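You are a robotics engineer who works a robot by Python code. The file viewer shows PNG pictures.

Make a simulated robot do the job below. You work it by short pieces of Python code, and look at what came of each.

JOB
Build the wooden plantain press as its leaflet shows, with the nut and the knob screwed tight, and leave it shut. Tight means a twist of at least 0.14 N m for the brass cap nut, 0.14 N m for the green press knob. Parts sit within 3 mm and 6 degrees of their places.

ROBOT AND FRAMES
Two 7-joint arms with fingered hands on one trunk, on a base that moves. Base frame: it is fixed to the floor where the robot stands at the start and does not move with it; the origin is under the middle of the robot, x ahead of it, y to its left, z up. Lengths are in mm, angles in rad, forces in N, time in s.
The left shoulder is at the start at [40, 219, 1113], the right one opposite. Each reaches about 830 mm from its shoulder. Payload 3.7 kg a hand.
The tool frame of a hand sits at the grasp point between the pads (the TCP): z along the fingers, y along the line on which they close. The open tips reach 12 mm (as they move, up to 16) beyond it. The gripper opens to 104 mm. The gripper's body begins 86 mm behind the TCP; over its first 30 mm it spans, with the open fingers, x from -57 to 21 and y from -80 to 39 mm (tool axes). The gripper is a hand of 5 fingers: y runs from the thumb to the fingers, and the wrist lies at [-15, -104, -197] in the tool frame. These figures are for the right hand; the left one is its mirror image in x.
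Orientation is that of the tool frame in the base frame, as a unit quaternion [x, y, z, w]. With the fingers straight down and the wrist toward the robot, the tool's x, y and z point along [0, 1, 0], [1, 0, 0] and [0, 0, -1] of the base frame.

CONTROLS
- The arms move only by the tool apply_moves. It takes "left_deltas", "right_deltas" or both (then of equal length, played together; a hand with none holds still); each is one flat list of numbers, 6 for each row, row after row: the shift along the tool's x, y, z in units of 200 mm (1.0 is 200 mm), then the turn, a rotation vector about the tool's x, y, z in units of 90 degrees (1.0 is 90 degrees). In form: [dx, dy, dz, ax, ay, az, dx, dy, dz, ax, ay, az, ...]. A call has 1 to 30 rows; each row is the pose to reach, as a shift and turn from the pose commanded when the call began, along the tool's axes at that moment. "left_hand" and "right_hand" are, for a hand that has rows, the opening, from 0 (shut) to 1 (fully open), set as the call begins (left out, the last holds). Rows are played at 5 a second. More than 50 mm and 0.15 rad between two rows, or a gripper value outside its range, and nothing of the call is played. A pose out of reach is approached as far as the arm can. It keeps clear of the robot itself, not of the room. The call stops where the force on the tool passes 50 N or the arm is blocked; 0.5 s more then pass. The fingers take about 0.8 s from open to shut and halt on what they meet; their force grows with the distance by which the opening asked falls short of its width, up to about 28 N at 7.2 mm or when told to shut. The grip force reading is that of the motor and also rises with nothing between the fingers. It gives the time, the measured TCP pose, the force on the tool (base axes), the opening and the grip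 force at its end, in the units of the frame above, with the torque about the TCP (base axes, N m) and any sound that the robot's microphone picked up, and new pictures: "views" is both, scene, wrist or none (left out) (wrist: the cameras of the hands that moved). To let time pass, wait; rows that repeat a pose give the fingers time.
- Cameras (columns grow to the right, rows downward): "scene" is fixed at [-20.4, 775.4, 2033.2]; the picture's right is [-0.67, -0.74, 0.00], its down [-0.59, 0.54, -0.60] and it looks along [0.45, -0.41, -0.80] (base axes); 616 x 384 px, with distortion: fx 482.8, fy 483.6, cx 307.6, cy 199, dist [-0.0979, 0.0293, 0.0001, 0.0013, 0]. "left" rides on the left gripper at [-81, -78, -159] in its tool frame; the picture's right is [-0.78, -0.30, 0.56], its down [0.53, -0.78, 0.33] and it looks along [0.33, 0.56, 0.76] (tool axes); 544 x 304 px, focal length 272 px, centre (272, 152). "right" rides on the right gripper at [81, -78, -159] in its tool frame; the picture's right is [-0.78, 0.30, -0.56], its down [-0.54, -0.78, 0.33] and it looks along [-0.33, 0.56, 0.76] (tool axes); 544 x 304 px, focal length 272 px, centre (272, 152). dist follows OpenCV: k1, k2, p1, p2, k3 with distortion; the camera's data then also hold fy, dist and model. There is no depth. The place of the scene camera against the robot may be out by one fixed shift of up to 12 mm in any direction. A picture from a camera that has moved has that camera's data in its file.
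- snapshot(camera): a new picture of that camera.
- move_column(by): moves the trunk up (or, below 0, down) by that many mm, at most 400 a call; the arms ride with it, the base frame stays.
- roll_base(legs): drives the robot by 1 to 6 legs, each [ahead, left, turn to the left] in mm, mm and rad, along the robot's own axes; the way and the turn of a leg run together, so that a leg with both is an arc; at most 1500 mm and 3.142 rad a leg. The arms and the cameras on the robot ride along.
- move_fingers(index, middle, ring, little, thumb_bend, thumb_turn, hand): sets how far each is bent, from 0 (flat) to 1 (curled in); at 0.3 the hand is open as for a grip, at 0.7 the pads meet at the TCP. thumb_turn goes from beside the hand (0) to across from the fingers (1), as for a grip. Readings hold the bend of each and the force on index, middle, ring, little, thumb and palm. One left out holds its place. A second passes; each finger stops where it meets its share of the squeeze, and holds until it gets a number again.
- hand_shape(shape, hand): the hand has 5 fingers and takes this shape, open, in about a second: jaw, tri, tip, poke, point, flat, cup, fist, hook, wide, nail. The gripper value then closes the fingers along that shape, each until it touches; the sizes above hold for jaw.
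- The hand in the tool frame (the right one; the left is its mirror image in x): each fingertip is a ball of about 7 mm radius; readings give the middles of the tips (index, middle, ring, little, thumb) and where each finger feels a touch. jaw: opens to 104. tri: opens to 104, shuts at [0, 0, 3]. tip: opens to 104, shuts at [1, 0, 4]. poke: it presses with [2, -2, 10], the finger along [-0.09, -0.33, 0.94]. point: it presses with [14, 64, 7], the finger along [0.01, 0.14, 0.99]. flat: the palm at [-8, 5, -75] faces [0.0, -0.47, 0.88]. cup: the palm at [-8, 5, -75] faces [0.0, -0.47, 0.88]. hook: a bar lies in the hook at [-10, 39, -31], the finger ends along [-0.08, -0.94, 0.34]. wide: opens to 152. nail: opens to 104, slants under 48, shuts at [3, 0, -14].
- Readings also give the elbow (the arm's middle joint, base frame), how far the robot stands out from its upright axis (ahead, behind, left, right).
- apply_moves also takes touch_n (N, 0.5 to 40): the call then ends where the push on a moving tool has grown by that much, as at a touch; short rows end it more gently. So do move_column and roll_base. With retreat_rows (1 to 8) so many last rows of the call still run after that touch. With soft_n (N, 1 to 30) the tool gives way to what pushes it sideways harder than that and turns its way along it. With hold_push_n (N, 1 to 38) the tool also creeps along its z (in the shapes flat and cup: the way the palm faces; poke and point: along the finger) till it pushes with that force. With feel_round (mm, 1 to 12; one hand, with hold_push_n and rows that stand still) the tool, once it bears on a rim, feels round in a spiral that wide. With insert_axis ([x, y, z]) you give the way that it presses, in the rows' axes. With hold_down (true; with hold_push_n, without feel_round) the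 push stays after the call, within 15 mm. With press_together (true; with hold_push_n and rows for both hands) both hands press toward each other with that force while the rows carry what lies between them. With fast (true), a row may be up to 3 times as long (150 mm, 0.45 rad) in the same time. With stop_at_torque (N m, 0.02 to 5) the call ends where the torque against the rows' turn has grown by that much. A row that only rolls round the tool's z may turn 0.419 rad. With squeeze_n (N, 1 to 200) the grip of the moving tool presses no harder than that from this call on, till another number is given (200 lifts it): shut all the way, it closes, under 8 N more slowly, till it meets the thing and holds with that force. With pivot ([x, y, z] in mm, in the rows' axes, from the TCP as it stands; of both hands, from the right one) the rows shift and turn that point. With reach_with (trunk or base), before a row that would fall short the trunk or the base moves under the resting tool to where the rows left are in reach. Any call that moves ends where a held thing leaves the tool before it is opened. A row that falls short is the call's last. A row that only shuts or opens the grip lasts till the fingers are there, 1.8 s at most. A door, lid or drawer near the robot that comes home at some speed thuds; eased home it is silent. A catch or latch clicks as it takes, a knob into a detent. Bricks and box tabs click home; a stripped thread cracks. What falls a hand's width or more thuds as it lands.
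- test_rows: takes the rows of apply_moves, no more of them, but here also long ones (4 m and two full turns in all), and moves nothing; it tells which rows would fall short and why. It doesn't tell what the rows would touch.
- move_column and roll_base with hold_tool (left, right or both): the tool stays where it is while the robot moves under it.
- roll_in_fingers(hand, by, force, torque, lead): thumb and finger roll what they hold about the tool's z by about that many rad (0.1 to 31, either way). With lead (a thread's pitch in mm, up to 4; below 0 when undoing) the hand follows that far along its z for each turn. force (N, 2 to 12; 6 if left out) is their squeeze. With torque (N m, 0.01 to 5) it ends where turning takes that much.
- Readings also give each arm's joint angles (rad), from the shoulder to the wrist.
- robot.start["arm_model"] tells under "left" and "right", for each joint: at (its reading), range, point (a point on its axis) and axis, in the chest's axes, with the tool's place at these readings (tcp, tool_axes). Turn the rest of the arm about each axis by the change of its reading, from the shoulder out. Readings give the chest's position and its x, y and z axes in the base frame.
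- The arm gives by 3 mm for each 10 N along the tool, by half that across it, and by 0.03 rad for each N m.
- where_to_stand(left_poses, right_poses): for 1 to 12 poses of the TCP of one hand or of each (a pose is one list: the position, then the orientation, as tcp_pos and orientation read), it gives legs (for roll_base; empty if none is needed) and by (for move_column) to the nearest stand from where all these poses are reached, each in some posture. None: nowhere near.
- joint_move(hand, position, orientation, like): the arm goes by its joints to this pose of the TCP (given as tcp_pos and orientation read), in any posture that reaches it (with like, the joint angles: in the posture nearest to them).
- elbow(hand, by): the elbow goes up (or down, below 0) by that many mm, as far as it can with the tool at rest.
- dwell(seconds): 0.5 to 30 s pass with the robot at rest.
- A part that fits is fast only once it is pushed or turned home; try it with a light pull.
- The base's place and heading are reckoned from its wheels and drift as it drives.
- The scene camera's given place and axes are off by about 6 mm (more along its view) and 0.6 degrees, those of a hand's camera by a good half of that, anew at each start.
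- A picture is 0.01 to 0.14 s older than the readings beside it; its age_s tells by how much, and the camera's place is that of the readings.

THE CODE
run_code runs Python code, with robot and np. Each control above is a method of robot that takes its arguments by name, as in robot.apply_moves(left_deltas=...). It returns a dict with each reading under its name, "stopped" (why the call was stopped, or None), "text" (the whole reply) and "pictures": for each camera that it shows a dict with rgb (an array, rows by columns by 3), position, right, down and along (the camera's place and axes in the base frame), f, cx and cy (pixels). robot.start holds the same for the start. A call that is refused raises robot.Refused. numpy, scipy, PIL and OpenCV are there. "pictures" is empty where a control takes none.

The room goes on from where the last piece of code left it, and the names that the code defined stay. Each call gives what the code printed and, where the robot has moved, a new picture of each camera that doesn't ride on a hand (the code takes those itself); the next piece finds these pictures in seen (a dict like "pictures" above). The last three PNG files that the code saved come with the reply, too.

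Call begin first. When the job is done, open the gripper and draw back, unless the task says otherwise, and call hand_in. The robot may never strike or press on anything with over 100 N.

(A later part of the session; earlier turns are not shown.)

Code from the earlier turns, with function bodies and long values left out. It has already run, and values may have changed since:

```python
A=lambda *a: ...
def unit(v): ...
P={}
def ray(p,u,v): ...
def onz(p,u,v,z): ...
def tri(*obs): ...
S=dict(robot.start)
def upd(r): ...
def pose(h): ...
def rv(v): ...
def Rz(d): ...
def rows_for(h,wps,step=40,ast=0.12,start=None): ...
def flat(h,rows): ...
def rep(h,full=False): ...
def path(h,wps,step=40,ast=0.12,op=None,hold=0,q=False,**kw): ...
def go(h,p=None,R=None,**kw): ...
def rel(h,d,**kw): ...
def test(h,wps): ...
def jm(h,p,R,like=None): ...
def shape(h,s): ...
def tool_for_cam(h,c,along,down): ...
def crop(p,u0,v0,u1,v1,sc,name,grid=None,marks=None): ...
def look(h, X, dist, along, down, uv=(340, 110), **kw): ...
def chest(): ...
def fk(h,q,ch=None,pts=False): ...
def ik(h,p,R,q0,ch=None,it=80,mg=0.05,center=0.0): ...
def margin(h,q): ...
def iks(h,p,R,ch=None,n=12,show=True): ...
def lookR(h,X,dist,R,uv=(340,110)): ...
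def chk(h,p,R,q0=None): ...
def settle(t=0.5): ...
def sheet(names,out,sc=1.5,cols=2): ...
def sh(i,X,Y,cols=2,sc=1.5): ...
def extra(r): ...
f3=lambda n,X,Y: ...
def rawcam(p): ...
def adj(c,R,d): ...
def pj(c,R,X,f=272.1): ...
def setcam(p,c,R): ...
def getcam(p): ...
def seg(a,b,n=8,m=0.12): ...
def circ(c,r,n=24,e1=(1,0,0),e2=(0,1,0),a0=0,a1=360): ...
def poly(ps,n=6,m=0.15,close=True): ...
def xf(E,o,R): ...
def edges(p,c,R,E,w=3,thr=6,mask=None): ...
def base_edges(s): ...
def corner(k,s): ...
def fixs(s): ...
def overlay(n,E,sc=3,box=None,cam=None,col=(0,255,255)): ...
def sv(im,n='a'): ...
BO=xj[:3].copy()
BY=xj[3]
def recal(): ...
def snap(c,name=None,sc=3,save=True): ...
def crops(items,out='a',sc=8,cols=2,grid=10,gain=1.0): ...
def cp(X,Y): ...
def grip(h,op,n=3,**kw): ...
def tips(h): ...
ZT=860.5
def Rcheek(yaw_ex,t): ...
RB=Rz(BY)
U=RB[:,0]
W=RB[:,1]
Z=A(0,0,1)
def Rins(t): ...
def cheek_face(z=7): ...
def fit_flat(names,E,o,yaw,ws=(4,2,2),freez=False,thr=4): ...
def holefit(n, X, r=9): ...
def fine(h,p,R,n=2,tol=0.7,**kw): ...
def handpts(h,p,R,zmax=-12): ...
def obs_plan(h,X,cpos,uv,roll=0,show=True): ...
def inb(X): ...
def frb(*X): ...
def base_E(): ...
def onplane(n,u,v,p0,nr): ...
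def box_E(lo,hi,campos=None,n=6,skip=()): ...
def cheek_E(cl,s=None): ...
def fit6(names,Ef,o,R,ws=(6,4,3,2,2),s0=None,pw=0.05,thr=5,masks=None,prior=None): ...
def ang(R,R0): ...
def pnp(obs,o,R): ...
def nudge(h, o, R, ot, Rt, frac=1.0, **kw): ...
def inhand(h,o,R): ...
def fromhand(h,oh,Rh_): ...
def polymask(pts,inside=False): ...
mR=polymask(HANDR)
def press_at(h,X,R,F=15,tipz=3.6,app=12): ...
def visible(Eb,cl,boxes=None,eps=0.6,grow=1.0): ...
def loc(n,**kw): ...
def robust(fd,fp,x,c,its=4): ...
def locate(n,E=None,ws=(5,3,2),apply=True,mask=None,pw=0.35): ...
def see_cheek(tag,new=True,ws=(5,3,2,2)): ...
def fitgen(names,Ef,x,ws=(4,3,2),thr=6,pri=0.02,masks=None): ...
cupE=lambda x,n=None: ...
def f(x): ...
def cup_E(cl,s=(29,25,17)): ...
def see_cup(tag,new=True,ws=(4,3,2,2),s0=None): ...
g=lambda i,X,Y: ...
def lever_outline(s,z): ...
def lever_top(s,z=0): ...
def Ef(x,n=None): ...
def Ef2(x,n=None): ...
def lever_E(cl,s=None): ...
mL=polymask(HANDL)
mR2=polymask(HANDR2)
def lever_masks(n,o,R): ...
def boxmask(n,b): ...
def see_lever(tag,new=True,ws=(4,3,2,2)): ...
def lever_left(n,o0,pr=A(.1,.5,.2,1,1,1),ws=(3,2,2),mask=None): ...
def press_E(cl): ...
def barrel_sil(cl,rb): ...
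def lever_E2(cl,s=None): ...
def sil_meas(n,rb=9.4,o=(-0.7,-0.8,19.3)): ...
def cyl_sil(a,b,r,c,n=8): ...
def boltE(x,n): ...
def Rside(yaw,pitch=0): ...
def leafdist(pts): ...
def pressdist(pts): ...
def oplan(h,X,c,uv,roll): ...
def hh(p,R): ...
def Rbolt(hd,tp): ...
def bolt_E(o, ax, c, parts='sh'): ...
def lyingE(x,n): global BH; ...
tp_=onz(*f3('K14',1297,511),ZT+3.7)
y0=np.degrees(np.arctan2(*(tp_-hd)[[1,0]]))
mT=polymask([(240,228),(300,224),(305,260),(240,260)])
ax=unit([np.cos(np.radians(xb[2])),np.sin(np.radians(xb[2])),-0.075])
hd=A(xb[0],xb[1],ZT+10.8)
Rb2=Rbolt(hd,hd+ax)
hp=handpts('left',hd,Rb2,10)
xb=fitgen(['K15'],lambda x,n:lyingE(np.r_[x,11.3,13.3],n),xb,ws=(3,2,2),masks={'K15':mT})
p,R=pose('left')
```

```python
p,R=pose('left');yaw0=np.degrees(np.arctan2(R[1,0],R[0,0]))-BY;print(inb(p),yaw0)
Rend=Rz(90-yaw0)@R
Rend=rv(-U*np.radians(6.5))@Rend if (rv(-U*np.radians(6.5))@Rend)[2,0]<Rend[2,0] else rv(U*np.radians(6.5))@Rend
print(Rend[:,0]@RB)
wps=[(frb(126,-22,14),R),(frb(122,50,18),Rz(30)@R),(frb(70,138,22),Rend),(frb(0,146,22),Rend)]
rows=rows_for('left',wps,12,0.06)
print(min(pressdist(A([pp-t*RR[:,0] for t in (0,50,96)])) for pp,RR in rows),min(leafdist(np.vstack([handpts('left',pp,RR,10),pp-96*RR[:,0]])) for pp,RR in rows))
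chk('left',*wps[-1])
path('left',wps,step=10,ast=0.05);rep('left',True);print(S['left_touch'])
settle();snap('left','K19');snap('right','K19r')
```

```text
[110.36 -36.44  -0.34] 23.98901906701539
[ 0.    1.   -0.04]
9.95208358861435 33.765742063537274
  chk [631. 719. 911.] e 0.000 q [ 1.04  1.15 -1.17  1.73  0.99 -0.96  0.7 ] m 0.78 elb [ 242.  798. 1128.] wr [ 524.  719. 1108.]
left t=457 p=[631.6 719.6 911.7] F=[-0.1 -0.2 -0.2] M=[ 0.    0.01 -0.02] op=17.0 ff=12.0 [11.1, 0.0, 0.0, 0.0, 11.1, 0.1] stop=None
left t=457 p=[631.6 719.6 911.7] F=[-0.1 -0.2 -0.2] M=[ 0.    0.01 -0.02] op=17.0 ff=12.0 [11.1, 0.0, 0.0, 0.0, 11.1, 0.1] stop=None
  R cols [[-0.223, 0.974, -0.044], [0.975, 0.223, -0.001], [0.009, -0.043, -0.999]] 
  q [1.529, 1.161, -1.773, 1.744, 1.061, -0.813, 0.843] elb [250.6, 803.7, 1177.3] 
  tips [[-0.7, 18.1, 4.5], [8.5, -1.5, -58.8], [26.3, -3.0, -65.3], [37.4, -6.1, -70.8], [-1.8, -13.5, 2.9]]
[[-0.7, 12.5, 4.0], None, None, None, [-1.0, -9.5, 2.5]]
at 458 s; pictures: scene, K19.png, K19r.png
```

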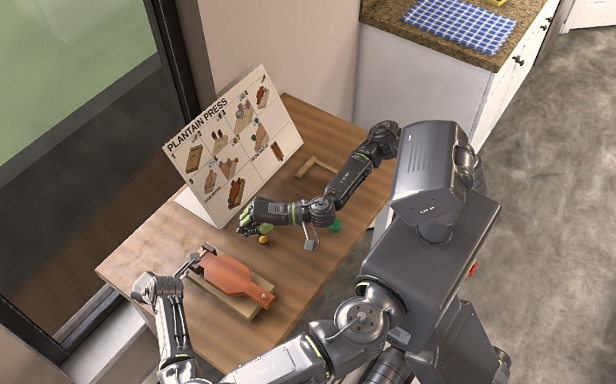

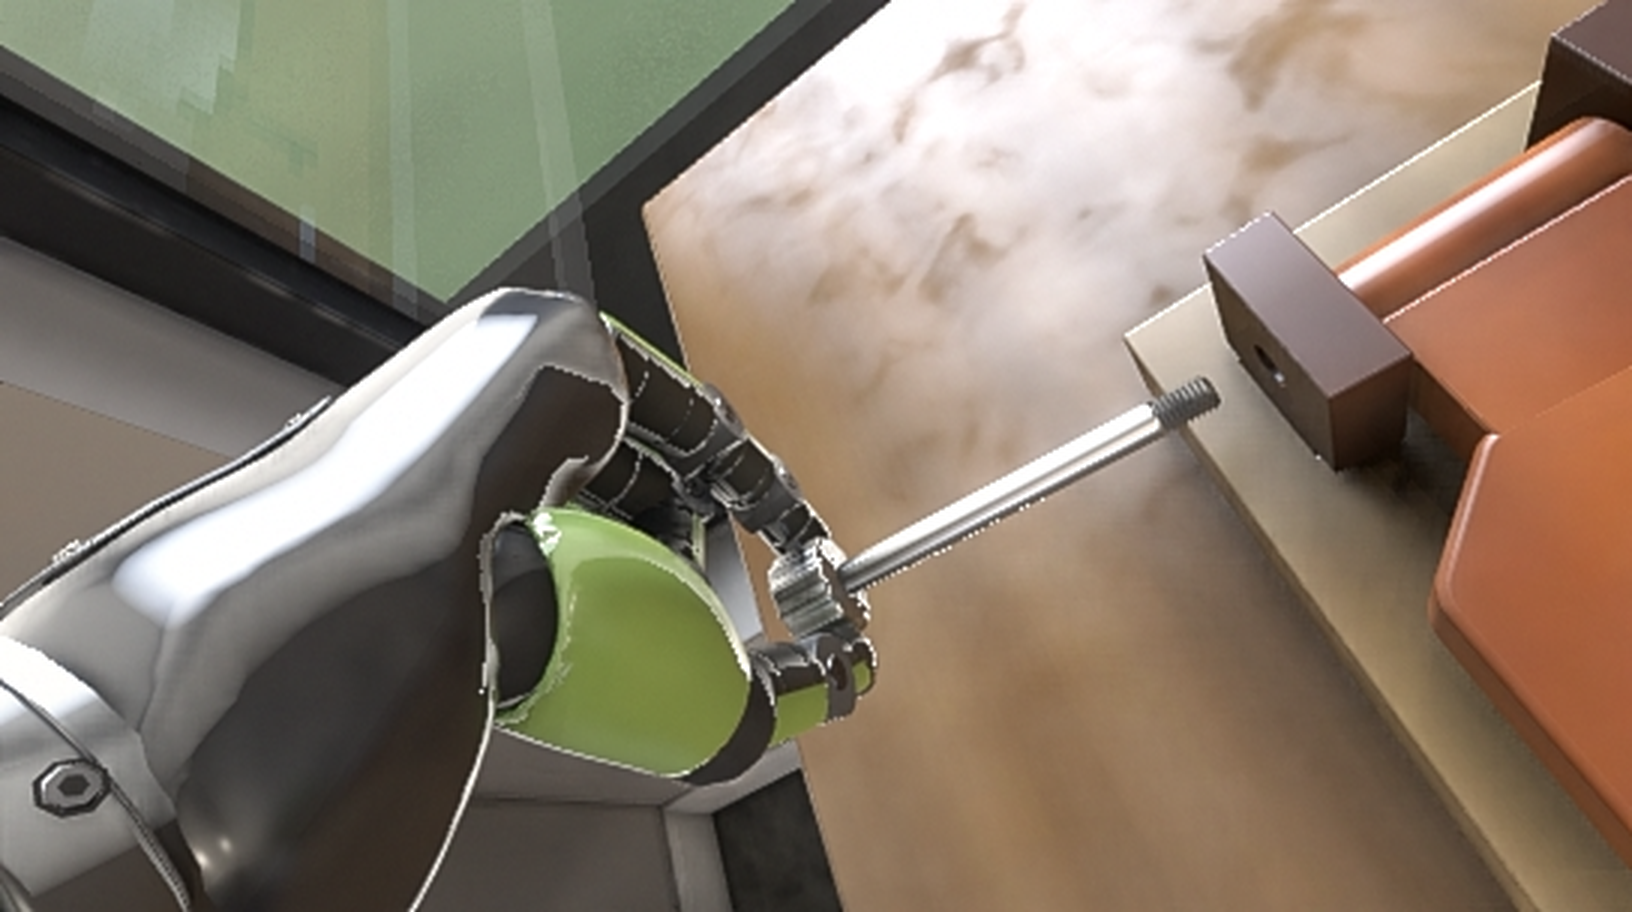

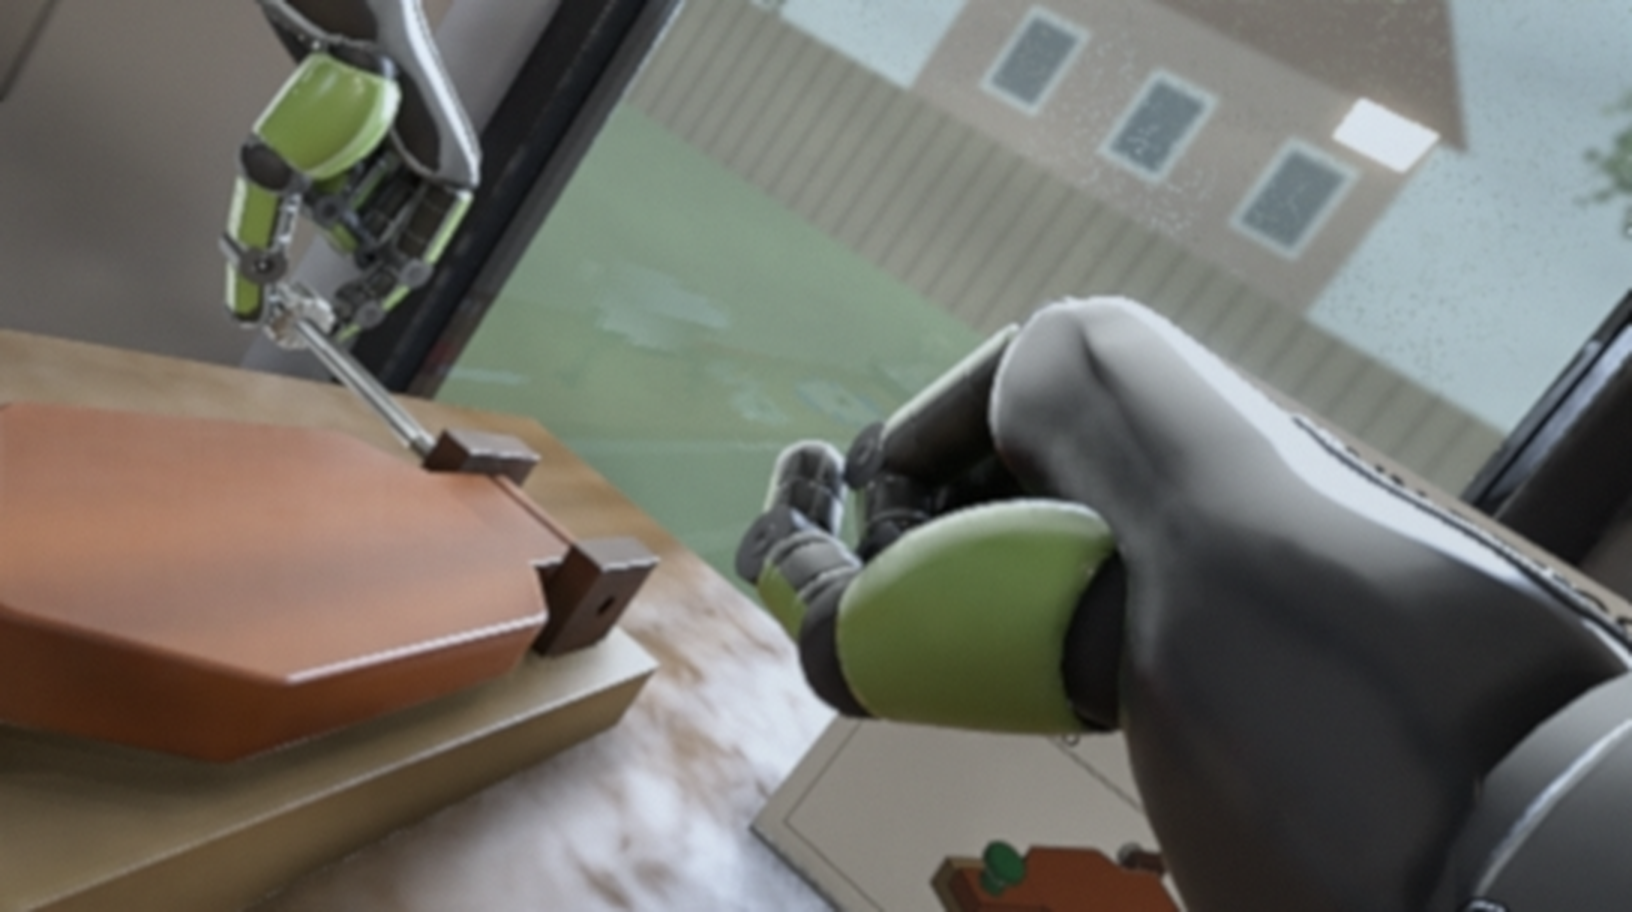

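```python
import inspect
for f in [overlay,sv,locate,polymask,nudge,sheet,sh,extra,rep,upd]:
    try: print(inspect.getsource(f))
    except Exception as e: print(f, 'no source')
print(type(mL),type(mR),type(mR2))
sheet(['K19','K19r'],'a')
```

```text
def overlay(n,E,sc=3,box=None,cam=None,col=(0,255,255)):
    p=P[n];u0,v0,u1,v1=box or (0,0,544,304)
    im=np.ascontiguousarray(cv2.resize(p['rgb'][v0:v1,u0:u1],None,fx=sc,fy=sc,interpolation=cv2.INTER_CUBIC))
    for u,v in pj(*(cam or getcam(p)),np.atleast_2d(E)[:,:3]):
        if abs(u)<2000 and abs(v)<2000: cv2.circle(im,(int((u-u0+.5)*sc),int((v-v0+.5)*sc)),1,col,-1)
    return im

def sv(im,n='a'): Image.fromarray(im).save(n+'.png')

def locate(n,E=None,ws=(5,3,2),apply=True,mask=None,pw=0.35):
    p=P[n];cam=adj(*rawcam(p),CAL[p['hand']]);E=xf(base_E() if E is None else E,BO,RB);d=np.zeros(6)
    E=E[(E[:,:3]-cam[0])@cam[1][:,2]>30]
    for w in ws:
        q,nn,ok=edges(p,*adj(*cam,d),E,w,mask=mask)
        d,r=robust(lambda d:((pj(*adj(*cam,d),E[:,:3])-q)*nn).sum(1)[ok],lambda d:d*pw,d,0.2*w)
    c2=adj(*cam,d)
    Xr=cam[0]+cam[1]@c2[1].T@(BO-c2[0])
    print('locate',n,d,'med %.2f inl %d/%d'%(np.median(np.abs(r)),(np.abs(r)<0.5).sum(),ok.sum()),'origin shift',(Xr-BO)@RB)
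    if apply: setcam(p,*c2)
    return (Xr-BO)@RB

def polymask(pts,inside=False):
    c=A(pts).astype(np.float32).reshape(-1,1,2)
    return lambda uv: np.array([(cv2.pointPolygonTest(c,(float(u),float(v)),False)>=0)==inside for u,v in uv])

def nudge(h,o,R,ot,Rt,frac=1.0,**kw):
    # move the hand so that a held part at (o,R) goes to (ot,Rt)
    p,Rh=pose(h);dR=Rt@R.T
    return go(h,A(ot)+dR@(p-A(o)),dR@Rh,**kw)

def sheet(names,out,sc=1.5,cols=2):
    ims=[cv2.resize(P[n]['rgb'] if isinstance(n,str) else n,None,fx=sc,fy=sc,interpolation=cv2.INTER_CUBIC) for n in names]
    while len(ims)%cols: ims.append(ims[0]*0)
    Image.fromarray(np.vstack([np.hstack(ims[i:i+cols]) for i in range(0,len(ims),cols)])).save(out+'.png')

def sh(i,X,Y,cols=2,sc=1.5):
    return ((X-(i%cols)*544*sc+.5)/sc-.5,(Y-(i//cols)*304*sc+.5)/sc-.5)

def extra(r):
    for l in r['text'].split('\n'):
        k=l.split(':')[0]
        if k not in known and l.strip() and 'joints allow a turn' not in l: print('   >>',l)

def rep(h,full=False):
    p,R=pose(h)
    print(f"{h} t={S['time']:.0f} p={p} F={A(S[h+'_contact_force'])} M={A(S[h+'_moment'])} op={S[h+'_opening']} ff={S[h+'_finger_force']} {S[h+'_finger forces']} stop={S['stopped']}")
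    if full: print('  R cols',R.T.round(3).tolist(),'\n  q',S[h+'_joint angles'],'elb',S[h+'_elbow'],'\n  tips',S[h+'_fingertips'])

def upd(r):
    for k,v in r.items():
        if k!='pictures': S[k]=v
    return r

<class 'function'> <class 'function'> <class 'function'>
at 458 s; pictures: a.png
```

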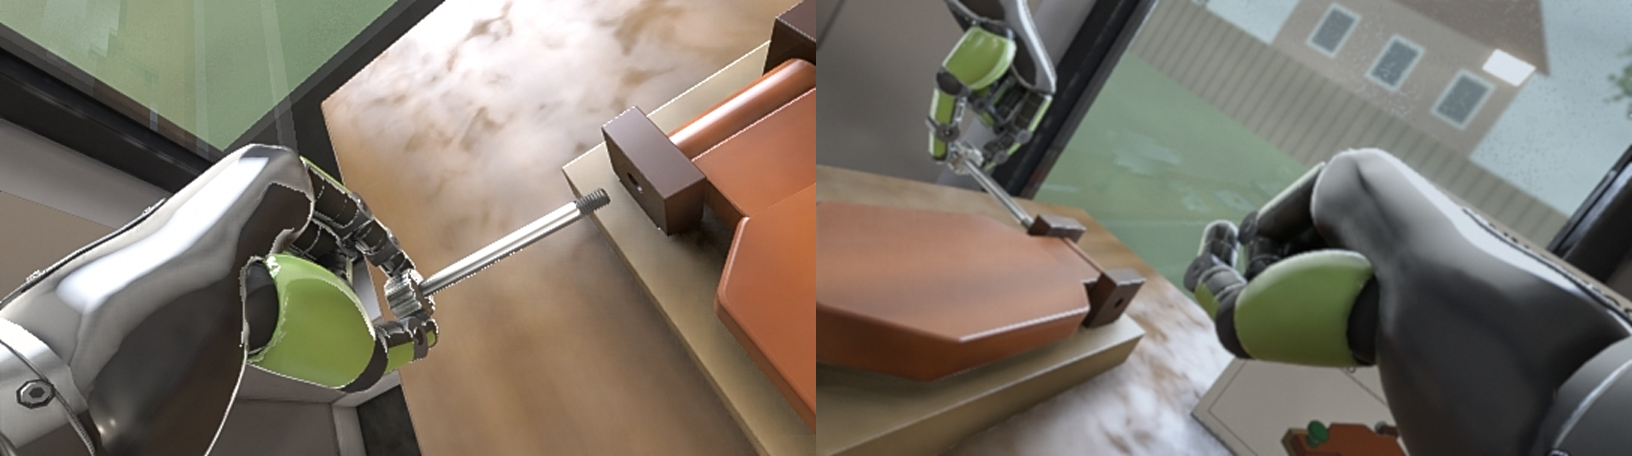

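```python
loc('K19',mask=mL); loc('K19r',mask=mR)
def ov(n,extraE=None,box=None,sc=3):
    cl=inb(getcam(n)[0]);E=xf(press_E(cl),BO,RB)
    if extraE is not None: E=np.vstack([E[:,:3],extraE[:,:3]])
    return overlay(n,E,sc=sc,box=box)
t,_=tri(f3('K19',1220,393),f3('K19r',425,445));print(inb(t),_)
h_,_=tri(f3('K19',820,585),f3('K19r',295,320));print(inb(h_),_)
sv(ov('K19'),'a');sv(ov('K19r'),'b')
```

```text
locate K19 [ 0.75 -0.37  0.06  0.19 -1.62 -0.78] med 0.21 inl 81/113 origin shift [-1.1   0.03  0.17]
locate K19r [-0.26 -1.39  0.89 -0.61  1.18 -0.36] med 0.16 inl 94/135 origin shift [-1.41 -0.04 -0.92]
[-3.99 50.24 22.57] [2.26 2.26]
[  7.54 145.43  18.58] [0.58 0.58]
at 458 s; pictures: a.png, b.png
```

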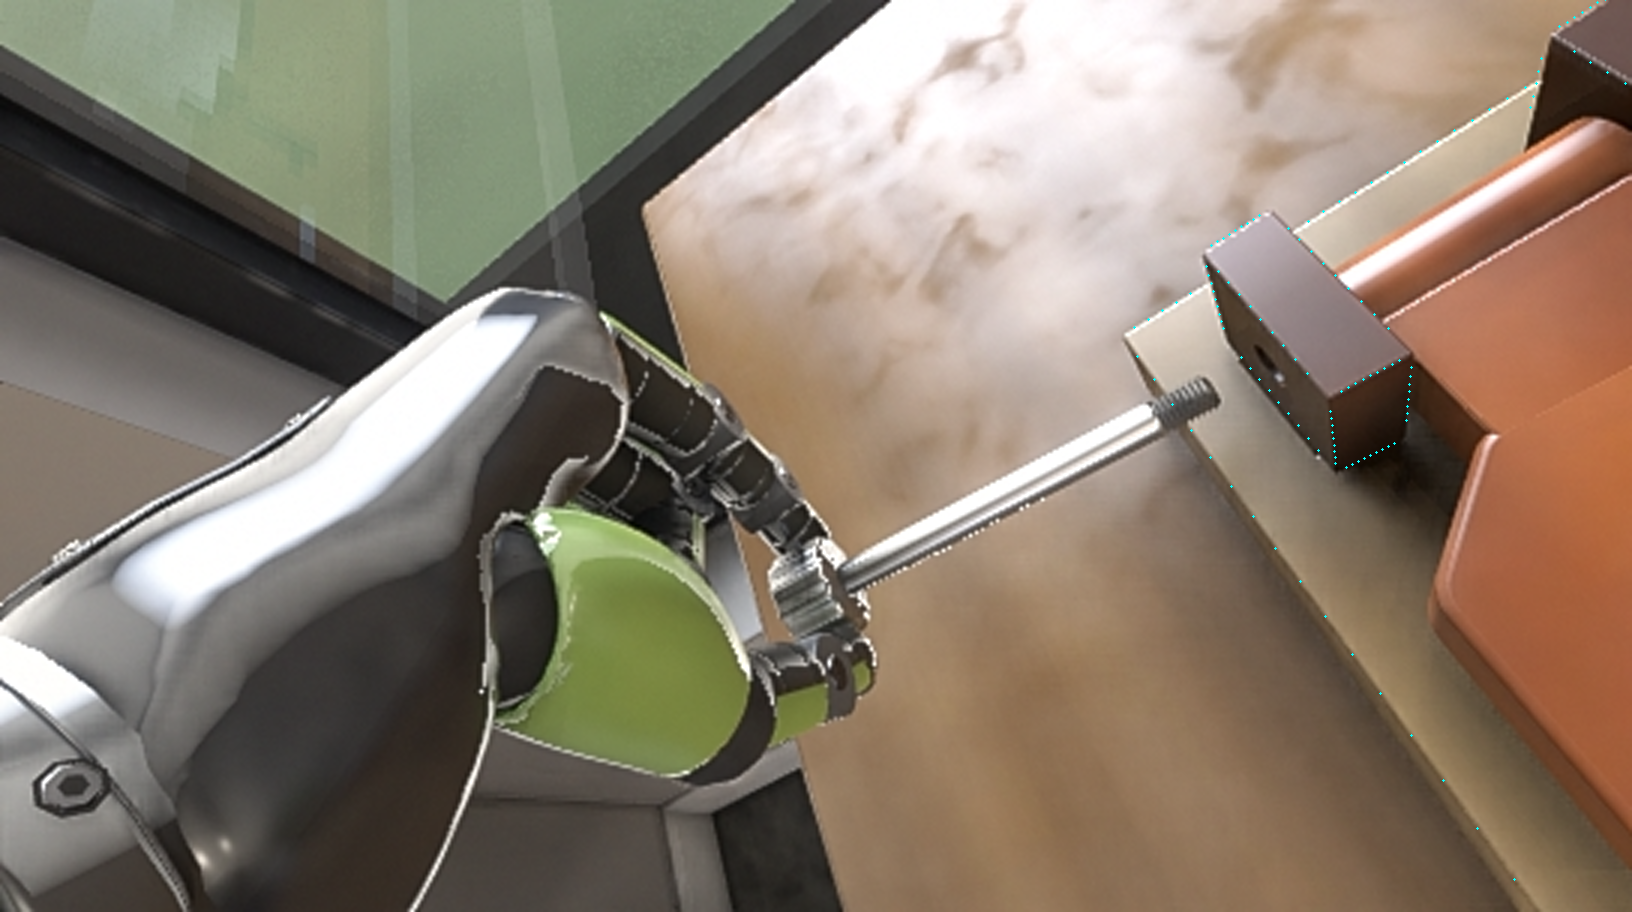

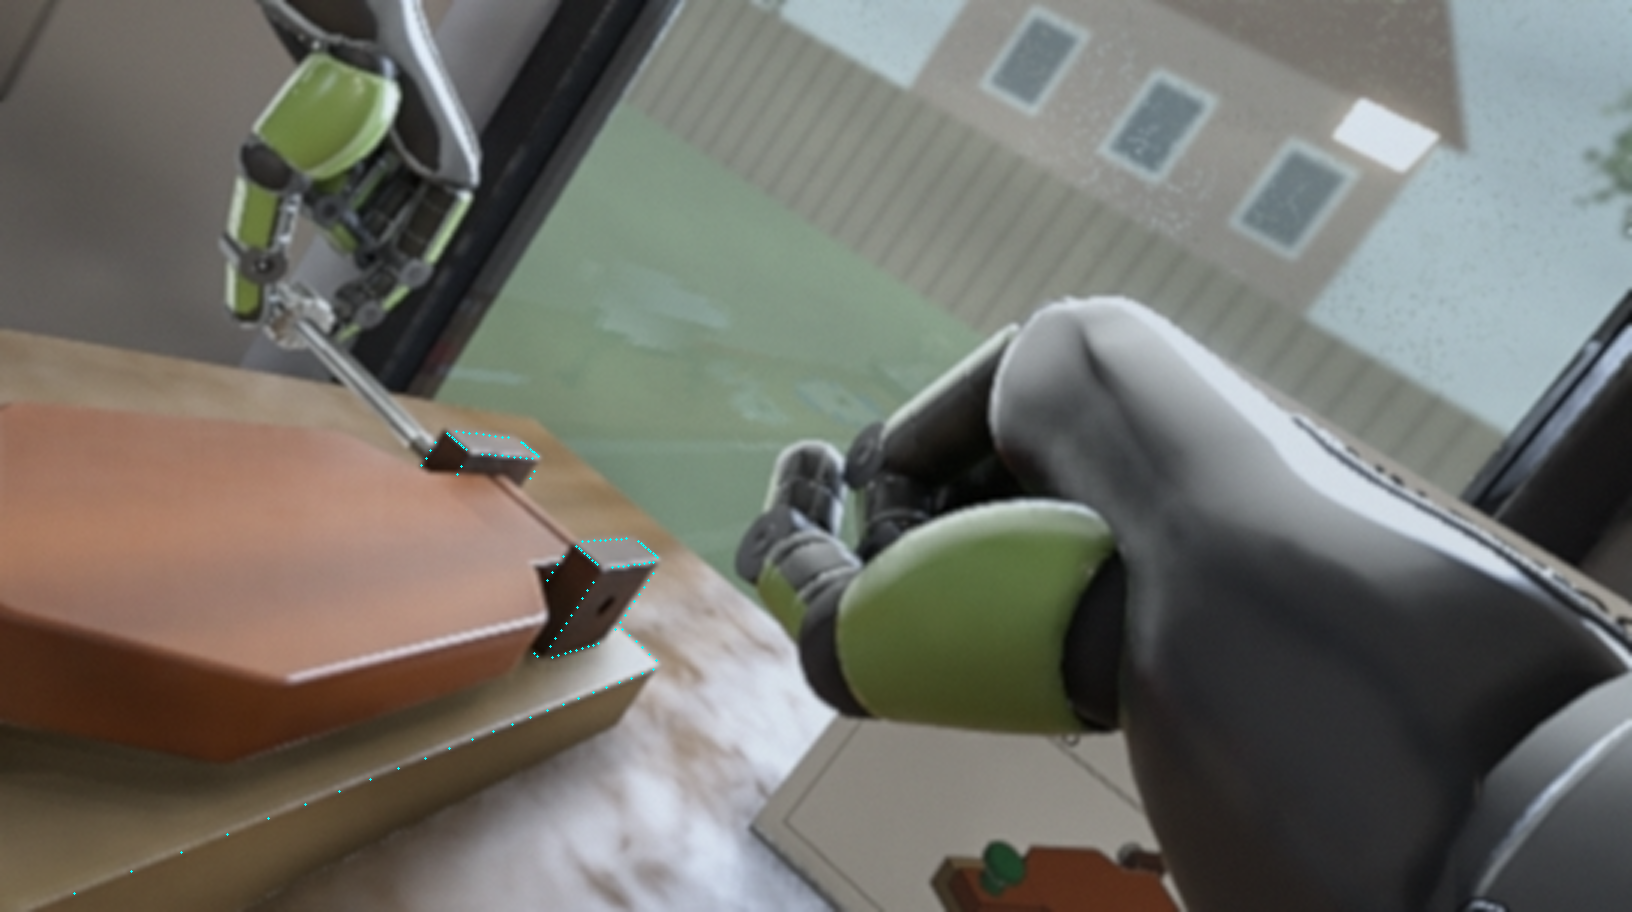

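```python
print(inb(getcam('K19')[0]),inb(getcam('K19r')[0]))
def bpose(x):
    o=frb(*x[:3]);ax=unit(RB@A([x[3]/95,-1,x[4]/95]));return o,ax
def bE(x,n):
    o,ax=bpose(x);return bolt_E(o,ax,getcam(n)[0],'sht' if P[n]['hand']=='left' else 's')
xb=fitgen(['K19','K19r'],bE,A([4,146,19,-5,0.]),ws=(6,4,3,2,1.5))
o,ax=bpose(xb);print('head',inb(o),'tip',inb(o+ax*95.2))
crops([('K19',340,160,100,55,bE(xb,'K19')),('K19r',130,125,100,55,bE(xb,'K19r'))],sc=7,cols=1,gain=1.2)
print(inb(pose('left')[0]),S['left_fingertips'])
```

```text
[-78.37  70.2  182.27] [-241.13 -137.73  132.72]
fitgen [  7.84 143.59  15.2   -6.53   7.88] med 0.49 inl 36/61
head [  7.84 143.59  15.2 ] tip [ 1.34 48.93 23.05]
[  1.26 145.74  22.76] [[-0.7, 18.1, 4.5], [8.5, -1.5, -58.8], [26.3, -3.0, -65.3], [37.4, -6.1, -70.8], [-1.8, -13.5, 2.9]]
at 458 s; pictures: a.png
```

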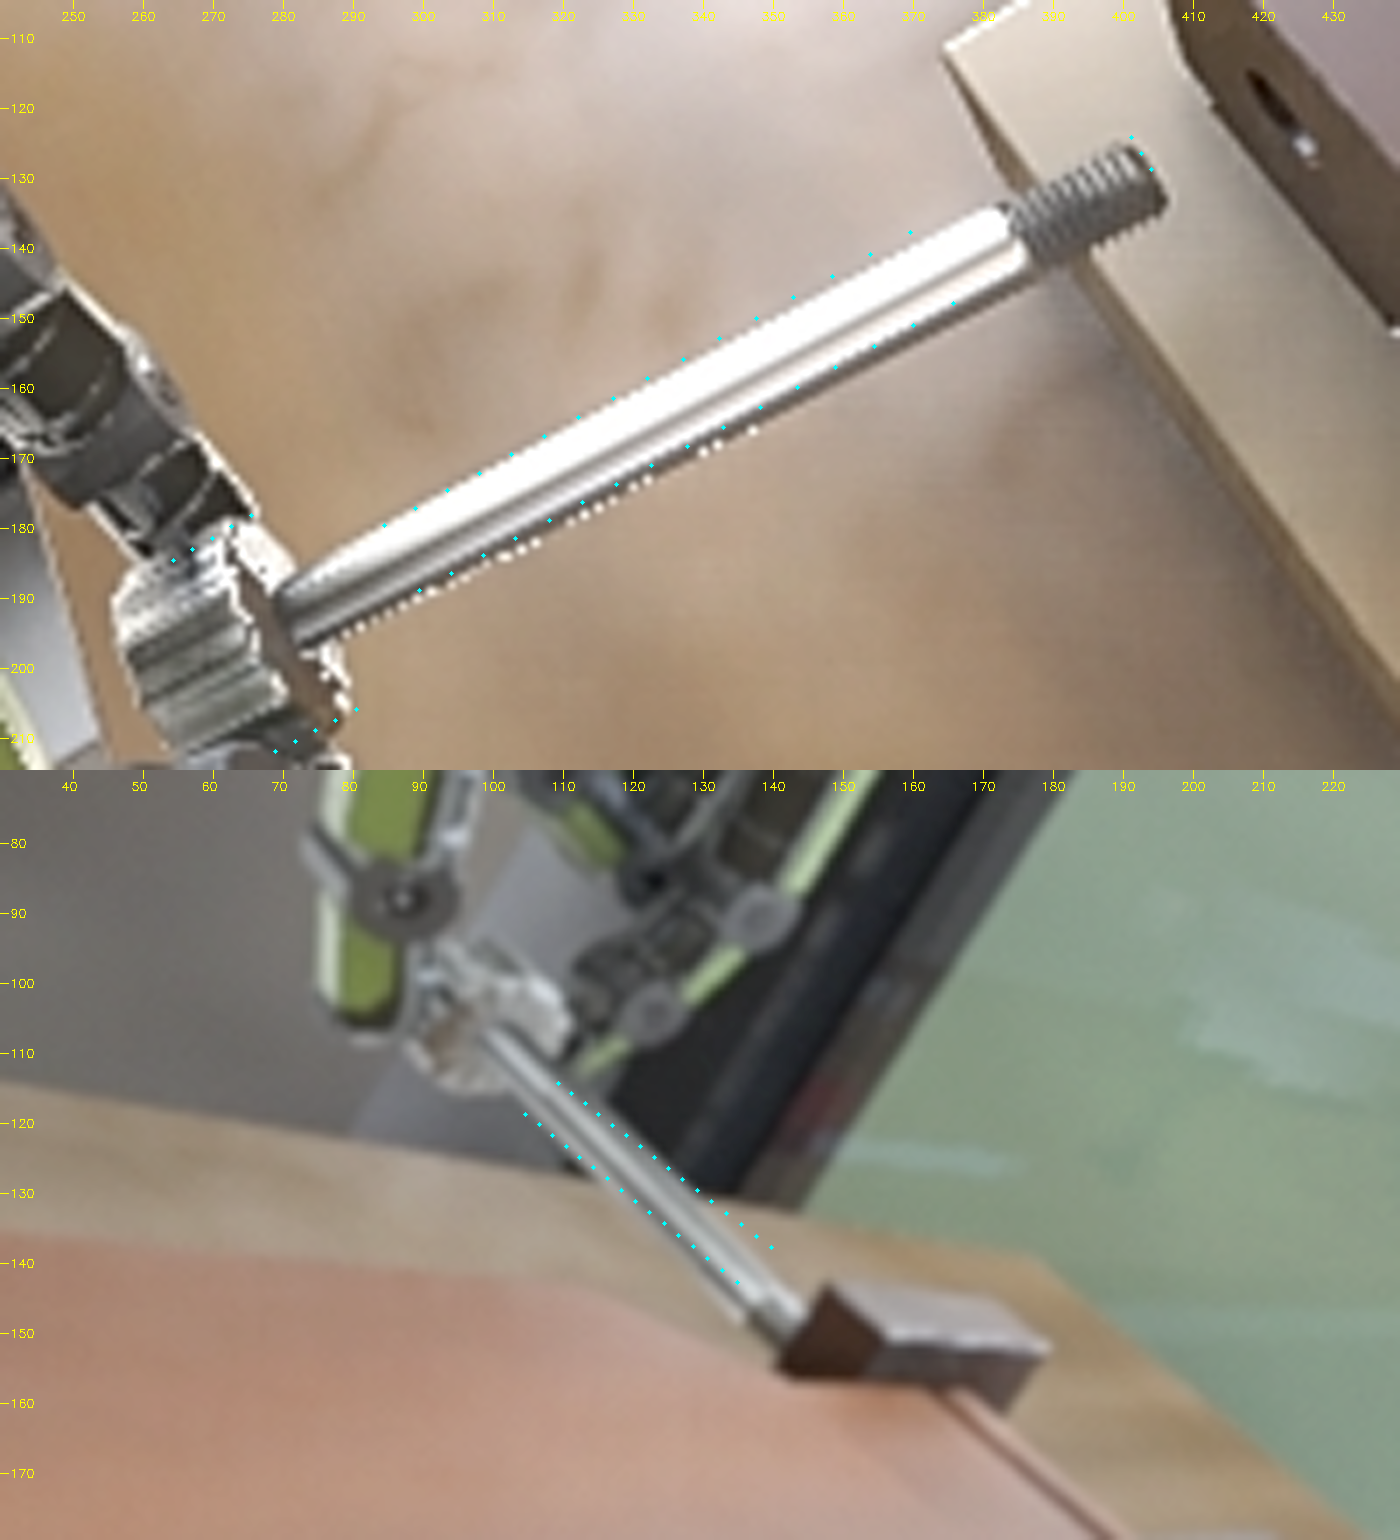

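```python
def line2(a,b,ws=(137,50,37.8)):
    ns=[];os=[]
    for n,p1,p2 in (a,b):
        o,d1=ray(n,*p1);_,d2=ray(n,*p2);ns.append(unit(np.cross(d1,d2)));os.append(o)
    out=[]
    for w in ws:
        M=np.vstack(ns+[W]);bb=A([ns[0]@os[0],ns[1]@os[1],W@frb(0,w,0)]);out.append(inb(np.linalg.solve(M,bb)))
    print('plane angle',np.degrees(np.arccos(abs(ns[0]@ns[1]))))
    return A(out)
print(line2(('K19',(281,192),(403.5,129.5)),('K19r',(99,108),(139,146.5))))
crops([('K19',290,190,25,20),('K19',395,135,25,20),('K19r',105,110,25,20),('K19r',135,145,25,20)],sc=16,cols=2,gain=1.2,grid=5)
```

```text
plane angle 37.04141143469097
[[  7.04 137.    17.59]
 [  2.29  50.    17.08]
 [  1.62  37.8   17.  ]]
at 458 s; pictures: a.png
```

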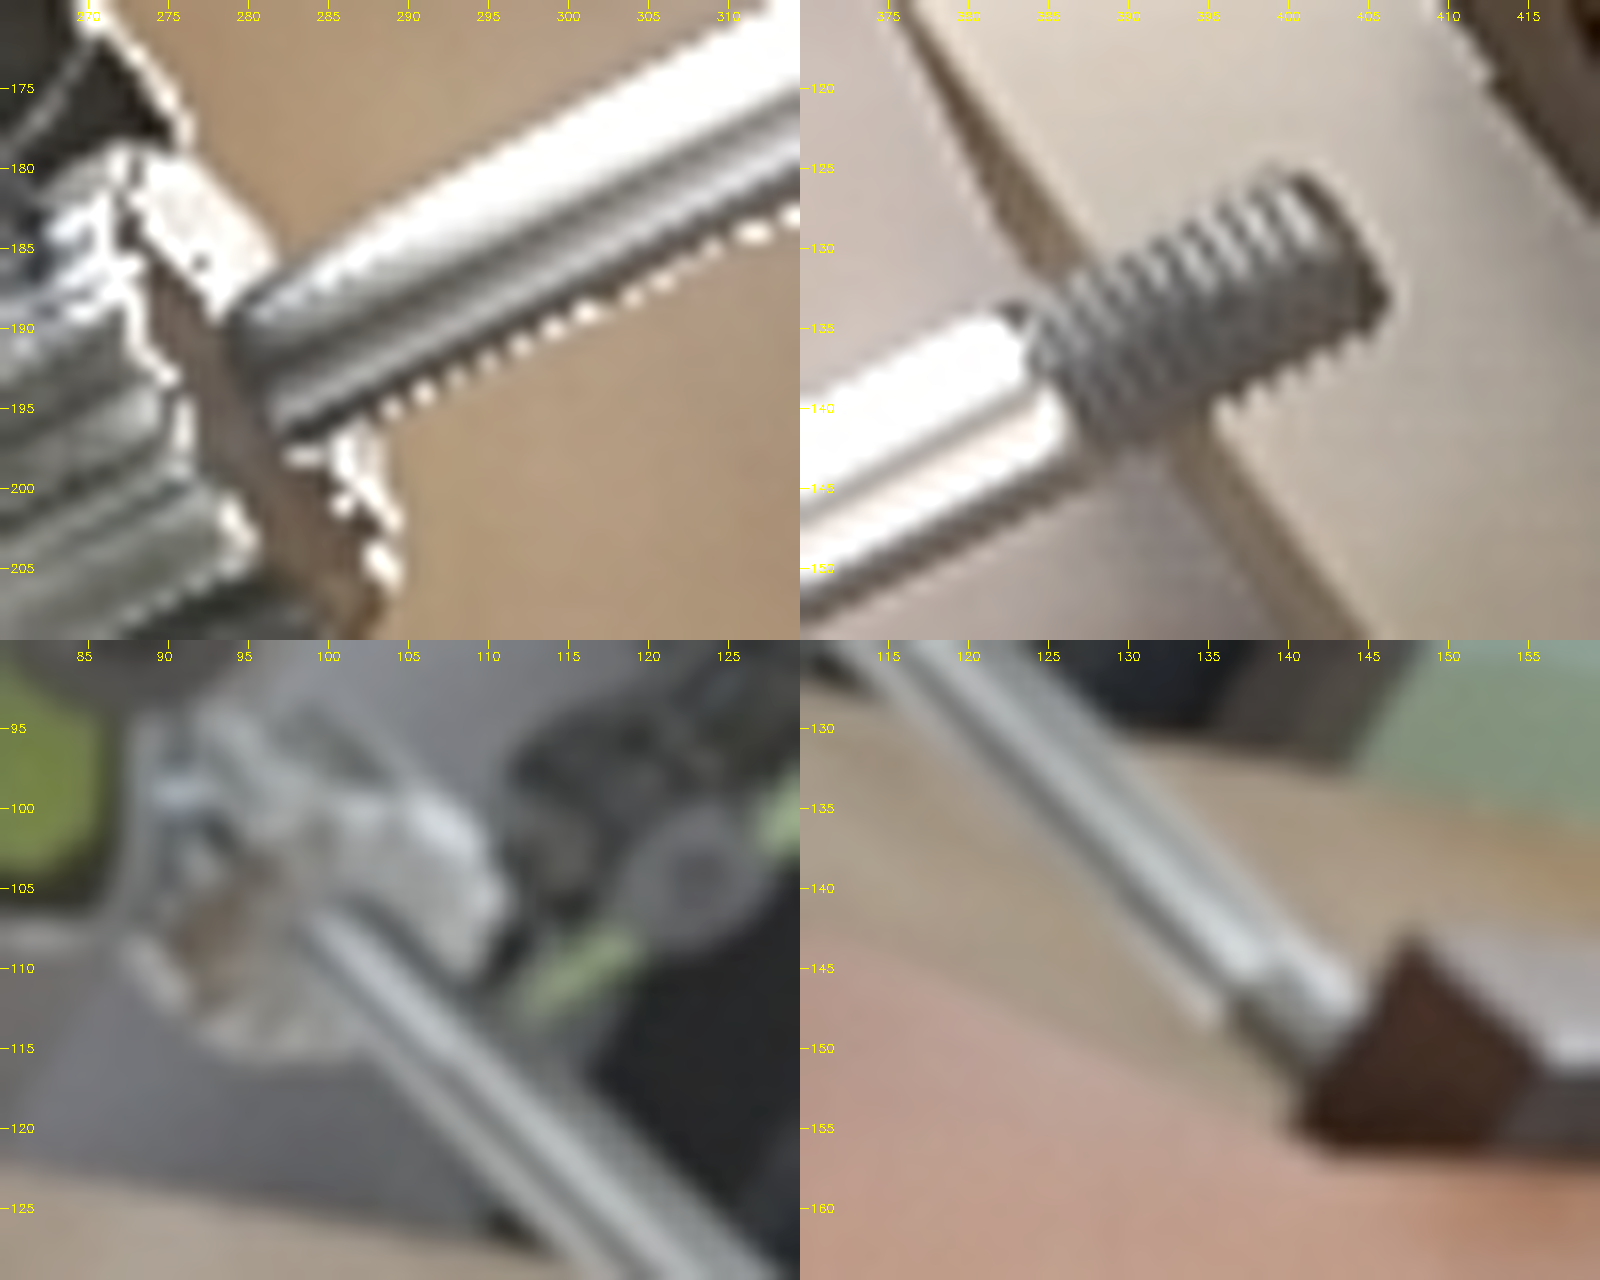

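```python
rep('right',True);rep('left',True)
print(pj(*getcam('K19'),frb(0,37.8,18.8)[None]))
```

```text
right t=458 p=[625.4 461.7 967.7] F=[ 1.  -0.1  0.4] M=[-0.04 -0.05 -0.04] op=0.0 ff=0.1 [0.0, 0.1, 0.1, 0.0, 0.0, 0.0] stop=None
  R cols [[-0.746, 0.665, 0.036], [0.472, 0.49, 0.733], [0.47, 0.564, -0.679]] 
  q [1.084, 0.471, -1.627, 2.023, -0.428, -0.939, 1.602] elb [539.8, -1.1, 1052.4] 
  tips [[5.2, -5.6, -59.0], [-9.5, -7.1, -58.0], [-25.5, -10.3, -62.5], [-37.6, -10.0, -67.0], [19.5, 17.8, -19.3]]
left t=458 p=[632.  719.1 912.1] F=[-0.1 -0.6 -0.8] M=[0.02 0.02 0.01] op=17.0 ff=11.4 [11.1, 0.0, 0.0, 0.0, 11.1, 0.0] stop=None
  R cols [[-0.223, 0.974, -0.044], [0.975, 0.223, -0.001], [0.009, -0.043, -0.999]] 
  q [1.529, 1.159, -1.773, 1.74, 1.063, -0.815, 0.841] elb [254.5, 803.7, 1178.7] 
  tips [[-0.7, 18.1, 4.5], [8.5, -1.5, -58.8], [26.3, -3.0, -65.3], [37.4, -6.1, -70.8], [-1.8, -13.5, 2.9]]
[[422.98 120.82]]
at 458 s; pictures: none, as the robot has not moved
```

```python
for c in [(0,-110,210),(-20,-130,200),(-60,-120,200)]:
  for uv,roll in [((150,110),0),((150,110),-30),((150,110),30),((270,60),0),((270,60),40)]:
    print(c,uv,roll);oplan('right',(0,70,19),c,uv,roll)
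```

```text
(0, -110, 210) (150, 110) 0
  chk [746. 556. 935.] e 0.062 q [ 1.41 -0.35 -1.5   0.08 -0.89  1.06  2.28] m 0.05 elb [ 517.  254. 1144.] wr [ 759.  413. 1100.]
     tcp [ 77. -38.  46.] wrist [  77. -186.  214.] leaf 5 press 49
(0, -110, 210) (150, 110) -30
  chk [758. 594. 967.] e 0.146 q [ 1.47 -0.35 -1.76  0.08 -0.55  1.06  1.82] m 0.05 elb [ 519.  254. 1157.] wr [ 763.  414. 1129.]
     tcp [97. -4. 78.] wrist [  93. -152.  245.] leaf 42 press 72
(0, -110, 210) (150, 110) 30
  chk [711. 526. 914.] e 0.000 q [ 1.21 -0.06 -1.09  0.71  1.49 -1.03  0.08] m 0.34 elb [ 547.  166. 1086.] wr [ 746.  382. 1082.]
     tcp [ 37. -60.  25.] wrist [  40. -208.  192.] leaf 0 press 27
(0, -110, 210) (270, 60) 0
  chk [676. 515. 910.] e 0.134 q [ 1.42 -0.35 -1.98  0.08 -0.5   1.42  2.43] m 0.05 elb [ 517.  252. 1136.] wr [ 759.  411. 1092.]
     tcp [ -0. -63.  21.] wrist [  89. -169.  196.] leaf 31 press 2
(0, -110, 210) (270, 60) 40
  chk [612. 518. 925.] e 0.000 q [ 1.15 -0.09 -1.02  0.67  1.71 -1.35  0.2 ] m 0.31 elb [ 537.  175. 1069.] wr [ 739.  387. 1055.]
     tcp [-61. -47.  36.] wrist [  34. -202.  165.] leaf 33 press 2
(-20, -130, 200) (150, 110) 0
  chk [737. 539. 932.] e 0.000 q [ 1.49 -0.06 -1.9   0.64 -0.54  0.68  2.47] m 0.35 elb [ 562.  170. 1157.] wr [ 756.  379. 1087.]
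     tcp [ 65. -53.  42.] wrist [  49. -213.  197.] leaf 3 press 46
(-20, -130, 200) (150, 110) -30
  chk [753. 572. 966.] e 0.010 q [ 1.44 -0.3  -1.49  0.18 -0.81  0.96  1.87] m 0.10 elb [ 528.  240. 1152.] wr [ 765.  409. 1120.]
     tcp [ 88. -24.  77.] wrist [  68. -184.  231.] leaf 19 press 66
(-20, -130, 200) (150, 110) 30
  chk [700. 514. 909.] e 0.000 q [ 1.13  0.1  -1.14  1.    1.45 -0.9   0.3 ] m 0.50 elb [ 549.  117. 1060.] wr [ 722.  354. 1064.]
     tcp [ 23. -69.  20.] wrist [  10. -230.  174.] leaf 0 press 29
(-20, -130, 200) (270, 60) 0
  chk [664. 507. 905.] e 0.006 q [ 1.37 -0.3  -1.62  0.13 -0.83  1.33  2.46] m 0.10 elb [ 523.  239. 1128.] wr [ 764.  397. 1071.]
     tcp [-14. -68.  15.] wrist [  63. -196.  181.] leaf 27 press 1
(-20, -130, 200) (270, 60) 40
  chk [601. 515. 921.] e 0.000 q [ 1.04  0.04 -1.03  0.95  1.72 -1.2   0.34] m 0.44 elb [ 534.  131. 1036.] wr [ 715.  362. 1037.]
     tcp [-73. -47.  32.] wrist [   5. -221.  148.] leaf 38 press 1
(-60, -120, 200) (150, 110) 0
  chk [714. 524. 931.] e 0.000 q [ 1.8  -0.04 -2.44  1.13  0.42  0.21  2.13] m 0.13 elb [ 562.  160. 1247.] wr [ 699.  364. 1087.]
     tcp [ 39. -63.  42.] wrist [ -10. -215.  198.] leaf 16 press 37
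(-60, -120, 200) (150, 110) -30
  chk [736. 553. 966.] e 0.000 q [ 1.71 -0.04 -2.17  0.93 -0.23  0.37  2.1 ] m 0.36 elb [ 564.  164. 1221.] wr [ 718.  393. 1121.]
     tcp [ 67. -39.  76.] wrist [  15. -191.  231.] leaf 19 press 59
(-60, -120, 200) (150, 110) 30
  chk [672. 507. 909.] e 0.000 q [ 1.1   0.23 -1.25  1.35  1.11 -0.82  0.89] m 0.63 elb [ 549.   75. 1051.] wr [ 661.  346. 1064.]
     tcp [ -6. -70.  19.] wrist [ -51. -224.  175.] leaf 19 press 19
(-60, -120, 200) (270, 60) 0
  chk [635. 508. 904.] e 0.000 q [ 1.61 -0.01 -2.17  0.95 -0.33  0.73  2.73] m 0.27 elb [ 568.  155. 1191.] wr [ 713.  381. 1071.]
     tcp [-42. -61.  15.] wrist [   7. -202.  181.] leaf 45 press 0
(-60, -120, 200) (270, 60) 40
  chk [575. 528. 921.] e 0.000 q [ 0.98  0.16 -1.14  1.3   1.56 -0.95  0.74] m 0.57 elb [ 530.   91. 1019.] wr [ 656.  355. 1038.]
     tcp [-96. -28.  32.] wrist [ -54. -214.  148.] leaf 68 press 0
at 458 s; pictures: none, as the robot has not moved
```

```python
def align(hd,tp,wt,ut=0,zt=18.8,h='left'):
    hd=A(hd);tp=A(tp);ax=unit(RB@(tp-hd));k=np.cross(ax,-W);dR=rv(k/np.linalg.norm(k)*np.arcsin(np.linalg.norm(k)))
    p,R=pose(h);T=frb(*tp);return frb(ut,wt,zt)+dR@(p-T),dR@R
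pL,RL=align((6.8,144.5,17.9),(2.2,49.3,17.1),44)
print(inb(pL),(RB.T@RL).round(3))
go('left',pL,RL,step=5,ast=0.02,hold=2)
fine('left',pL,RL,1)
snap('left','K20',save=False);snap('right','K20r',save=False)
loc('K20',mask=mL); loc('K20r',mask=mR)
axp=A([frb(0,w,18.8) for w in np.arange(37.8,140,5)])
crops([('K20',350,155,100,55,axp),('K20r',130,125,100,55,axp)],sc=7,cols=1,gain=1.2)
```

```text
[ -5.6  140.33  23.66] [[-0.06  1.    0.  ]
 [ 1.    0.06 -0.05]
 [-0.05 -0.   -1.  ]]
left t=459 p=[625.7 711.6 912. ] F=[-0.2 -0.2 -0.9] M=[-0.01 -0.04 -0.04] op=17.0 ff=12.2 [11.2, 0.0, 0.1, 0.1, 11.1, 0.1] stop=None
left t=460 p=[626.5 713.2 912.8] F=[-0.8  0.4  0.2] M=[-0.03  0.02  0.04] op=17.0 ff=12.2 [11.1, 0.0, 0.0, 0.0, 11.1, 0.0] stop=None
locate K20 [ 1.47 -0.41 -0.2  -0.5  -0.91 -1.72] med 0.28 inl 82/126 origin shift [-0.6   0.99  0.27]
locate K20r [-0.23 -1.48  0.72 -0.67  1.18 -0.48] med 0.14 inl 93/135 origin shift [-1.25  0.06 -0.96]
at 460 s; pictures: scene, a.png
```

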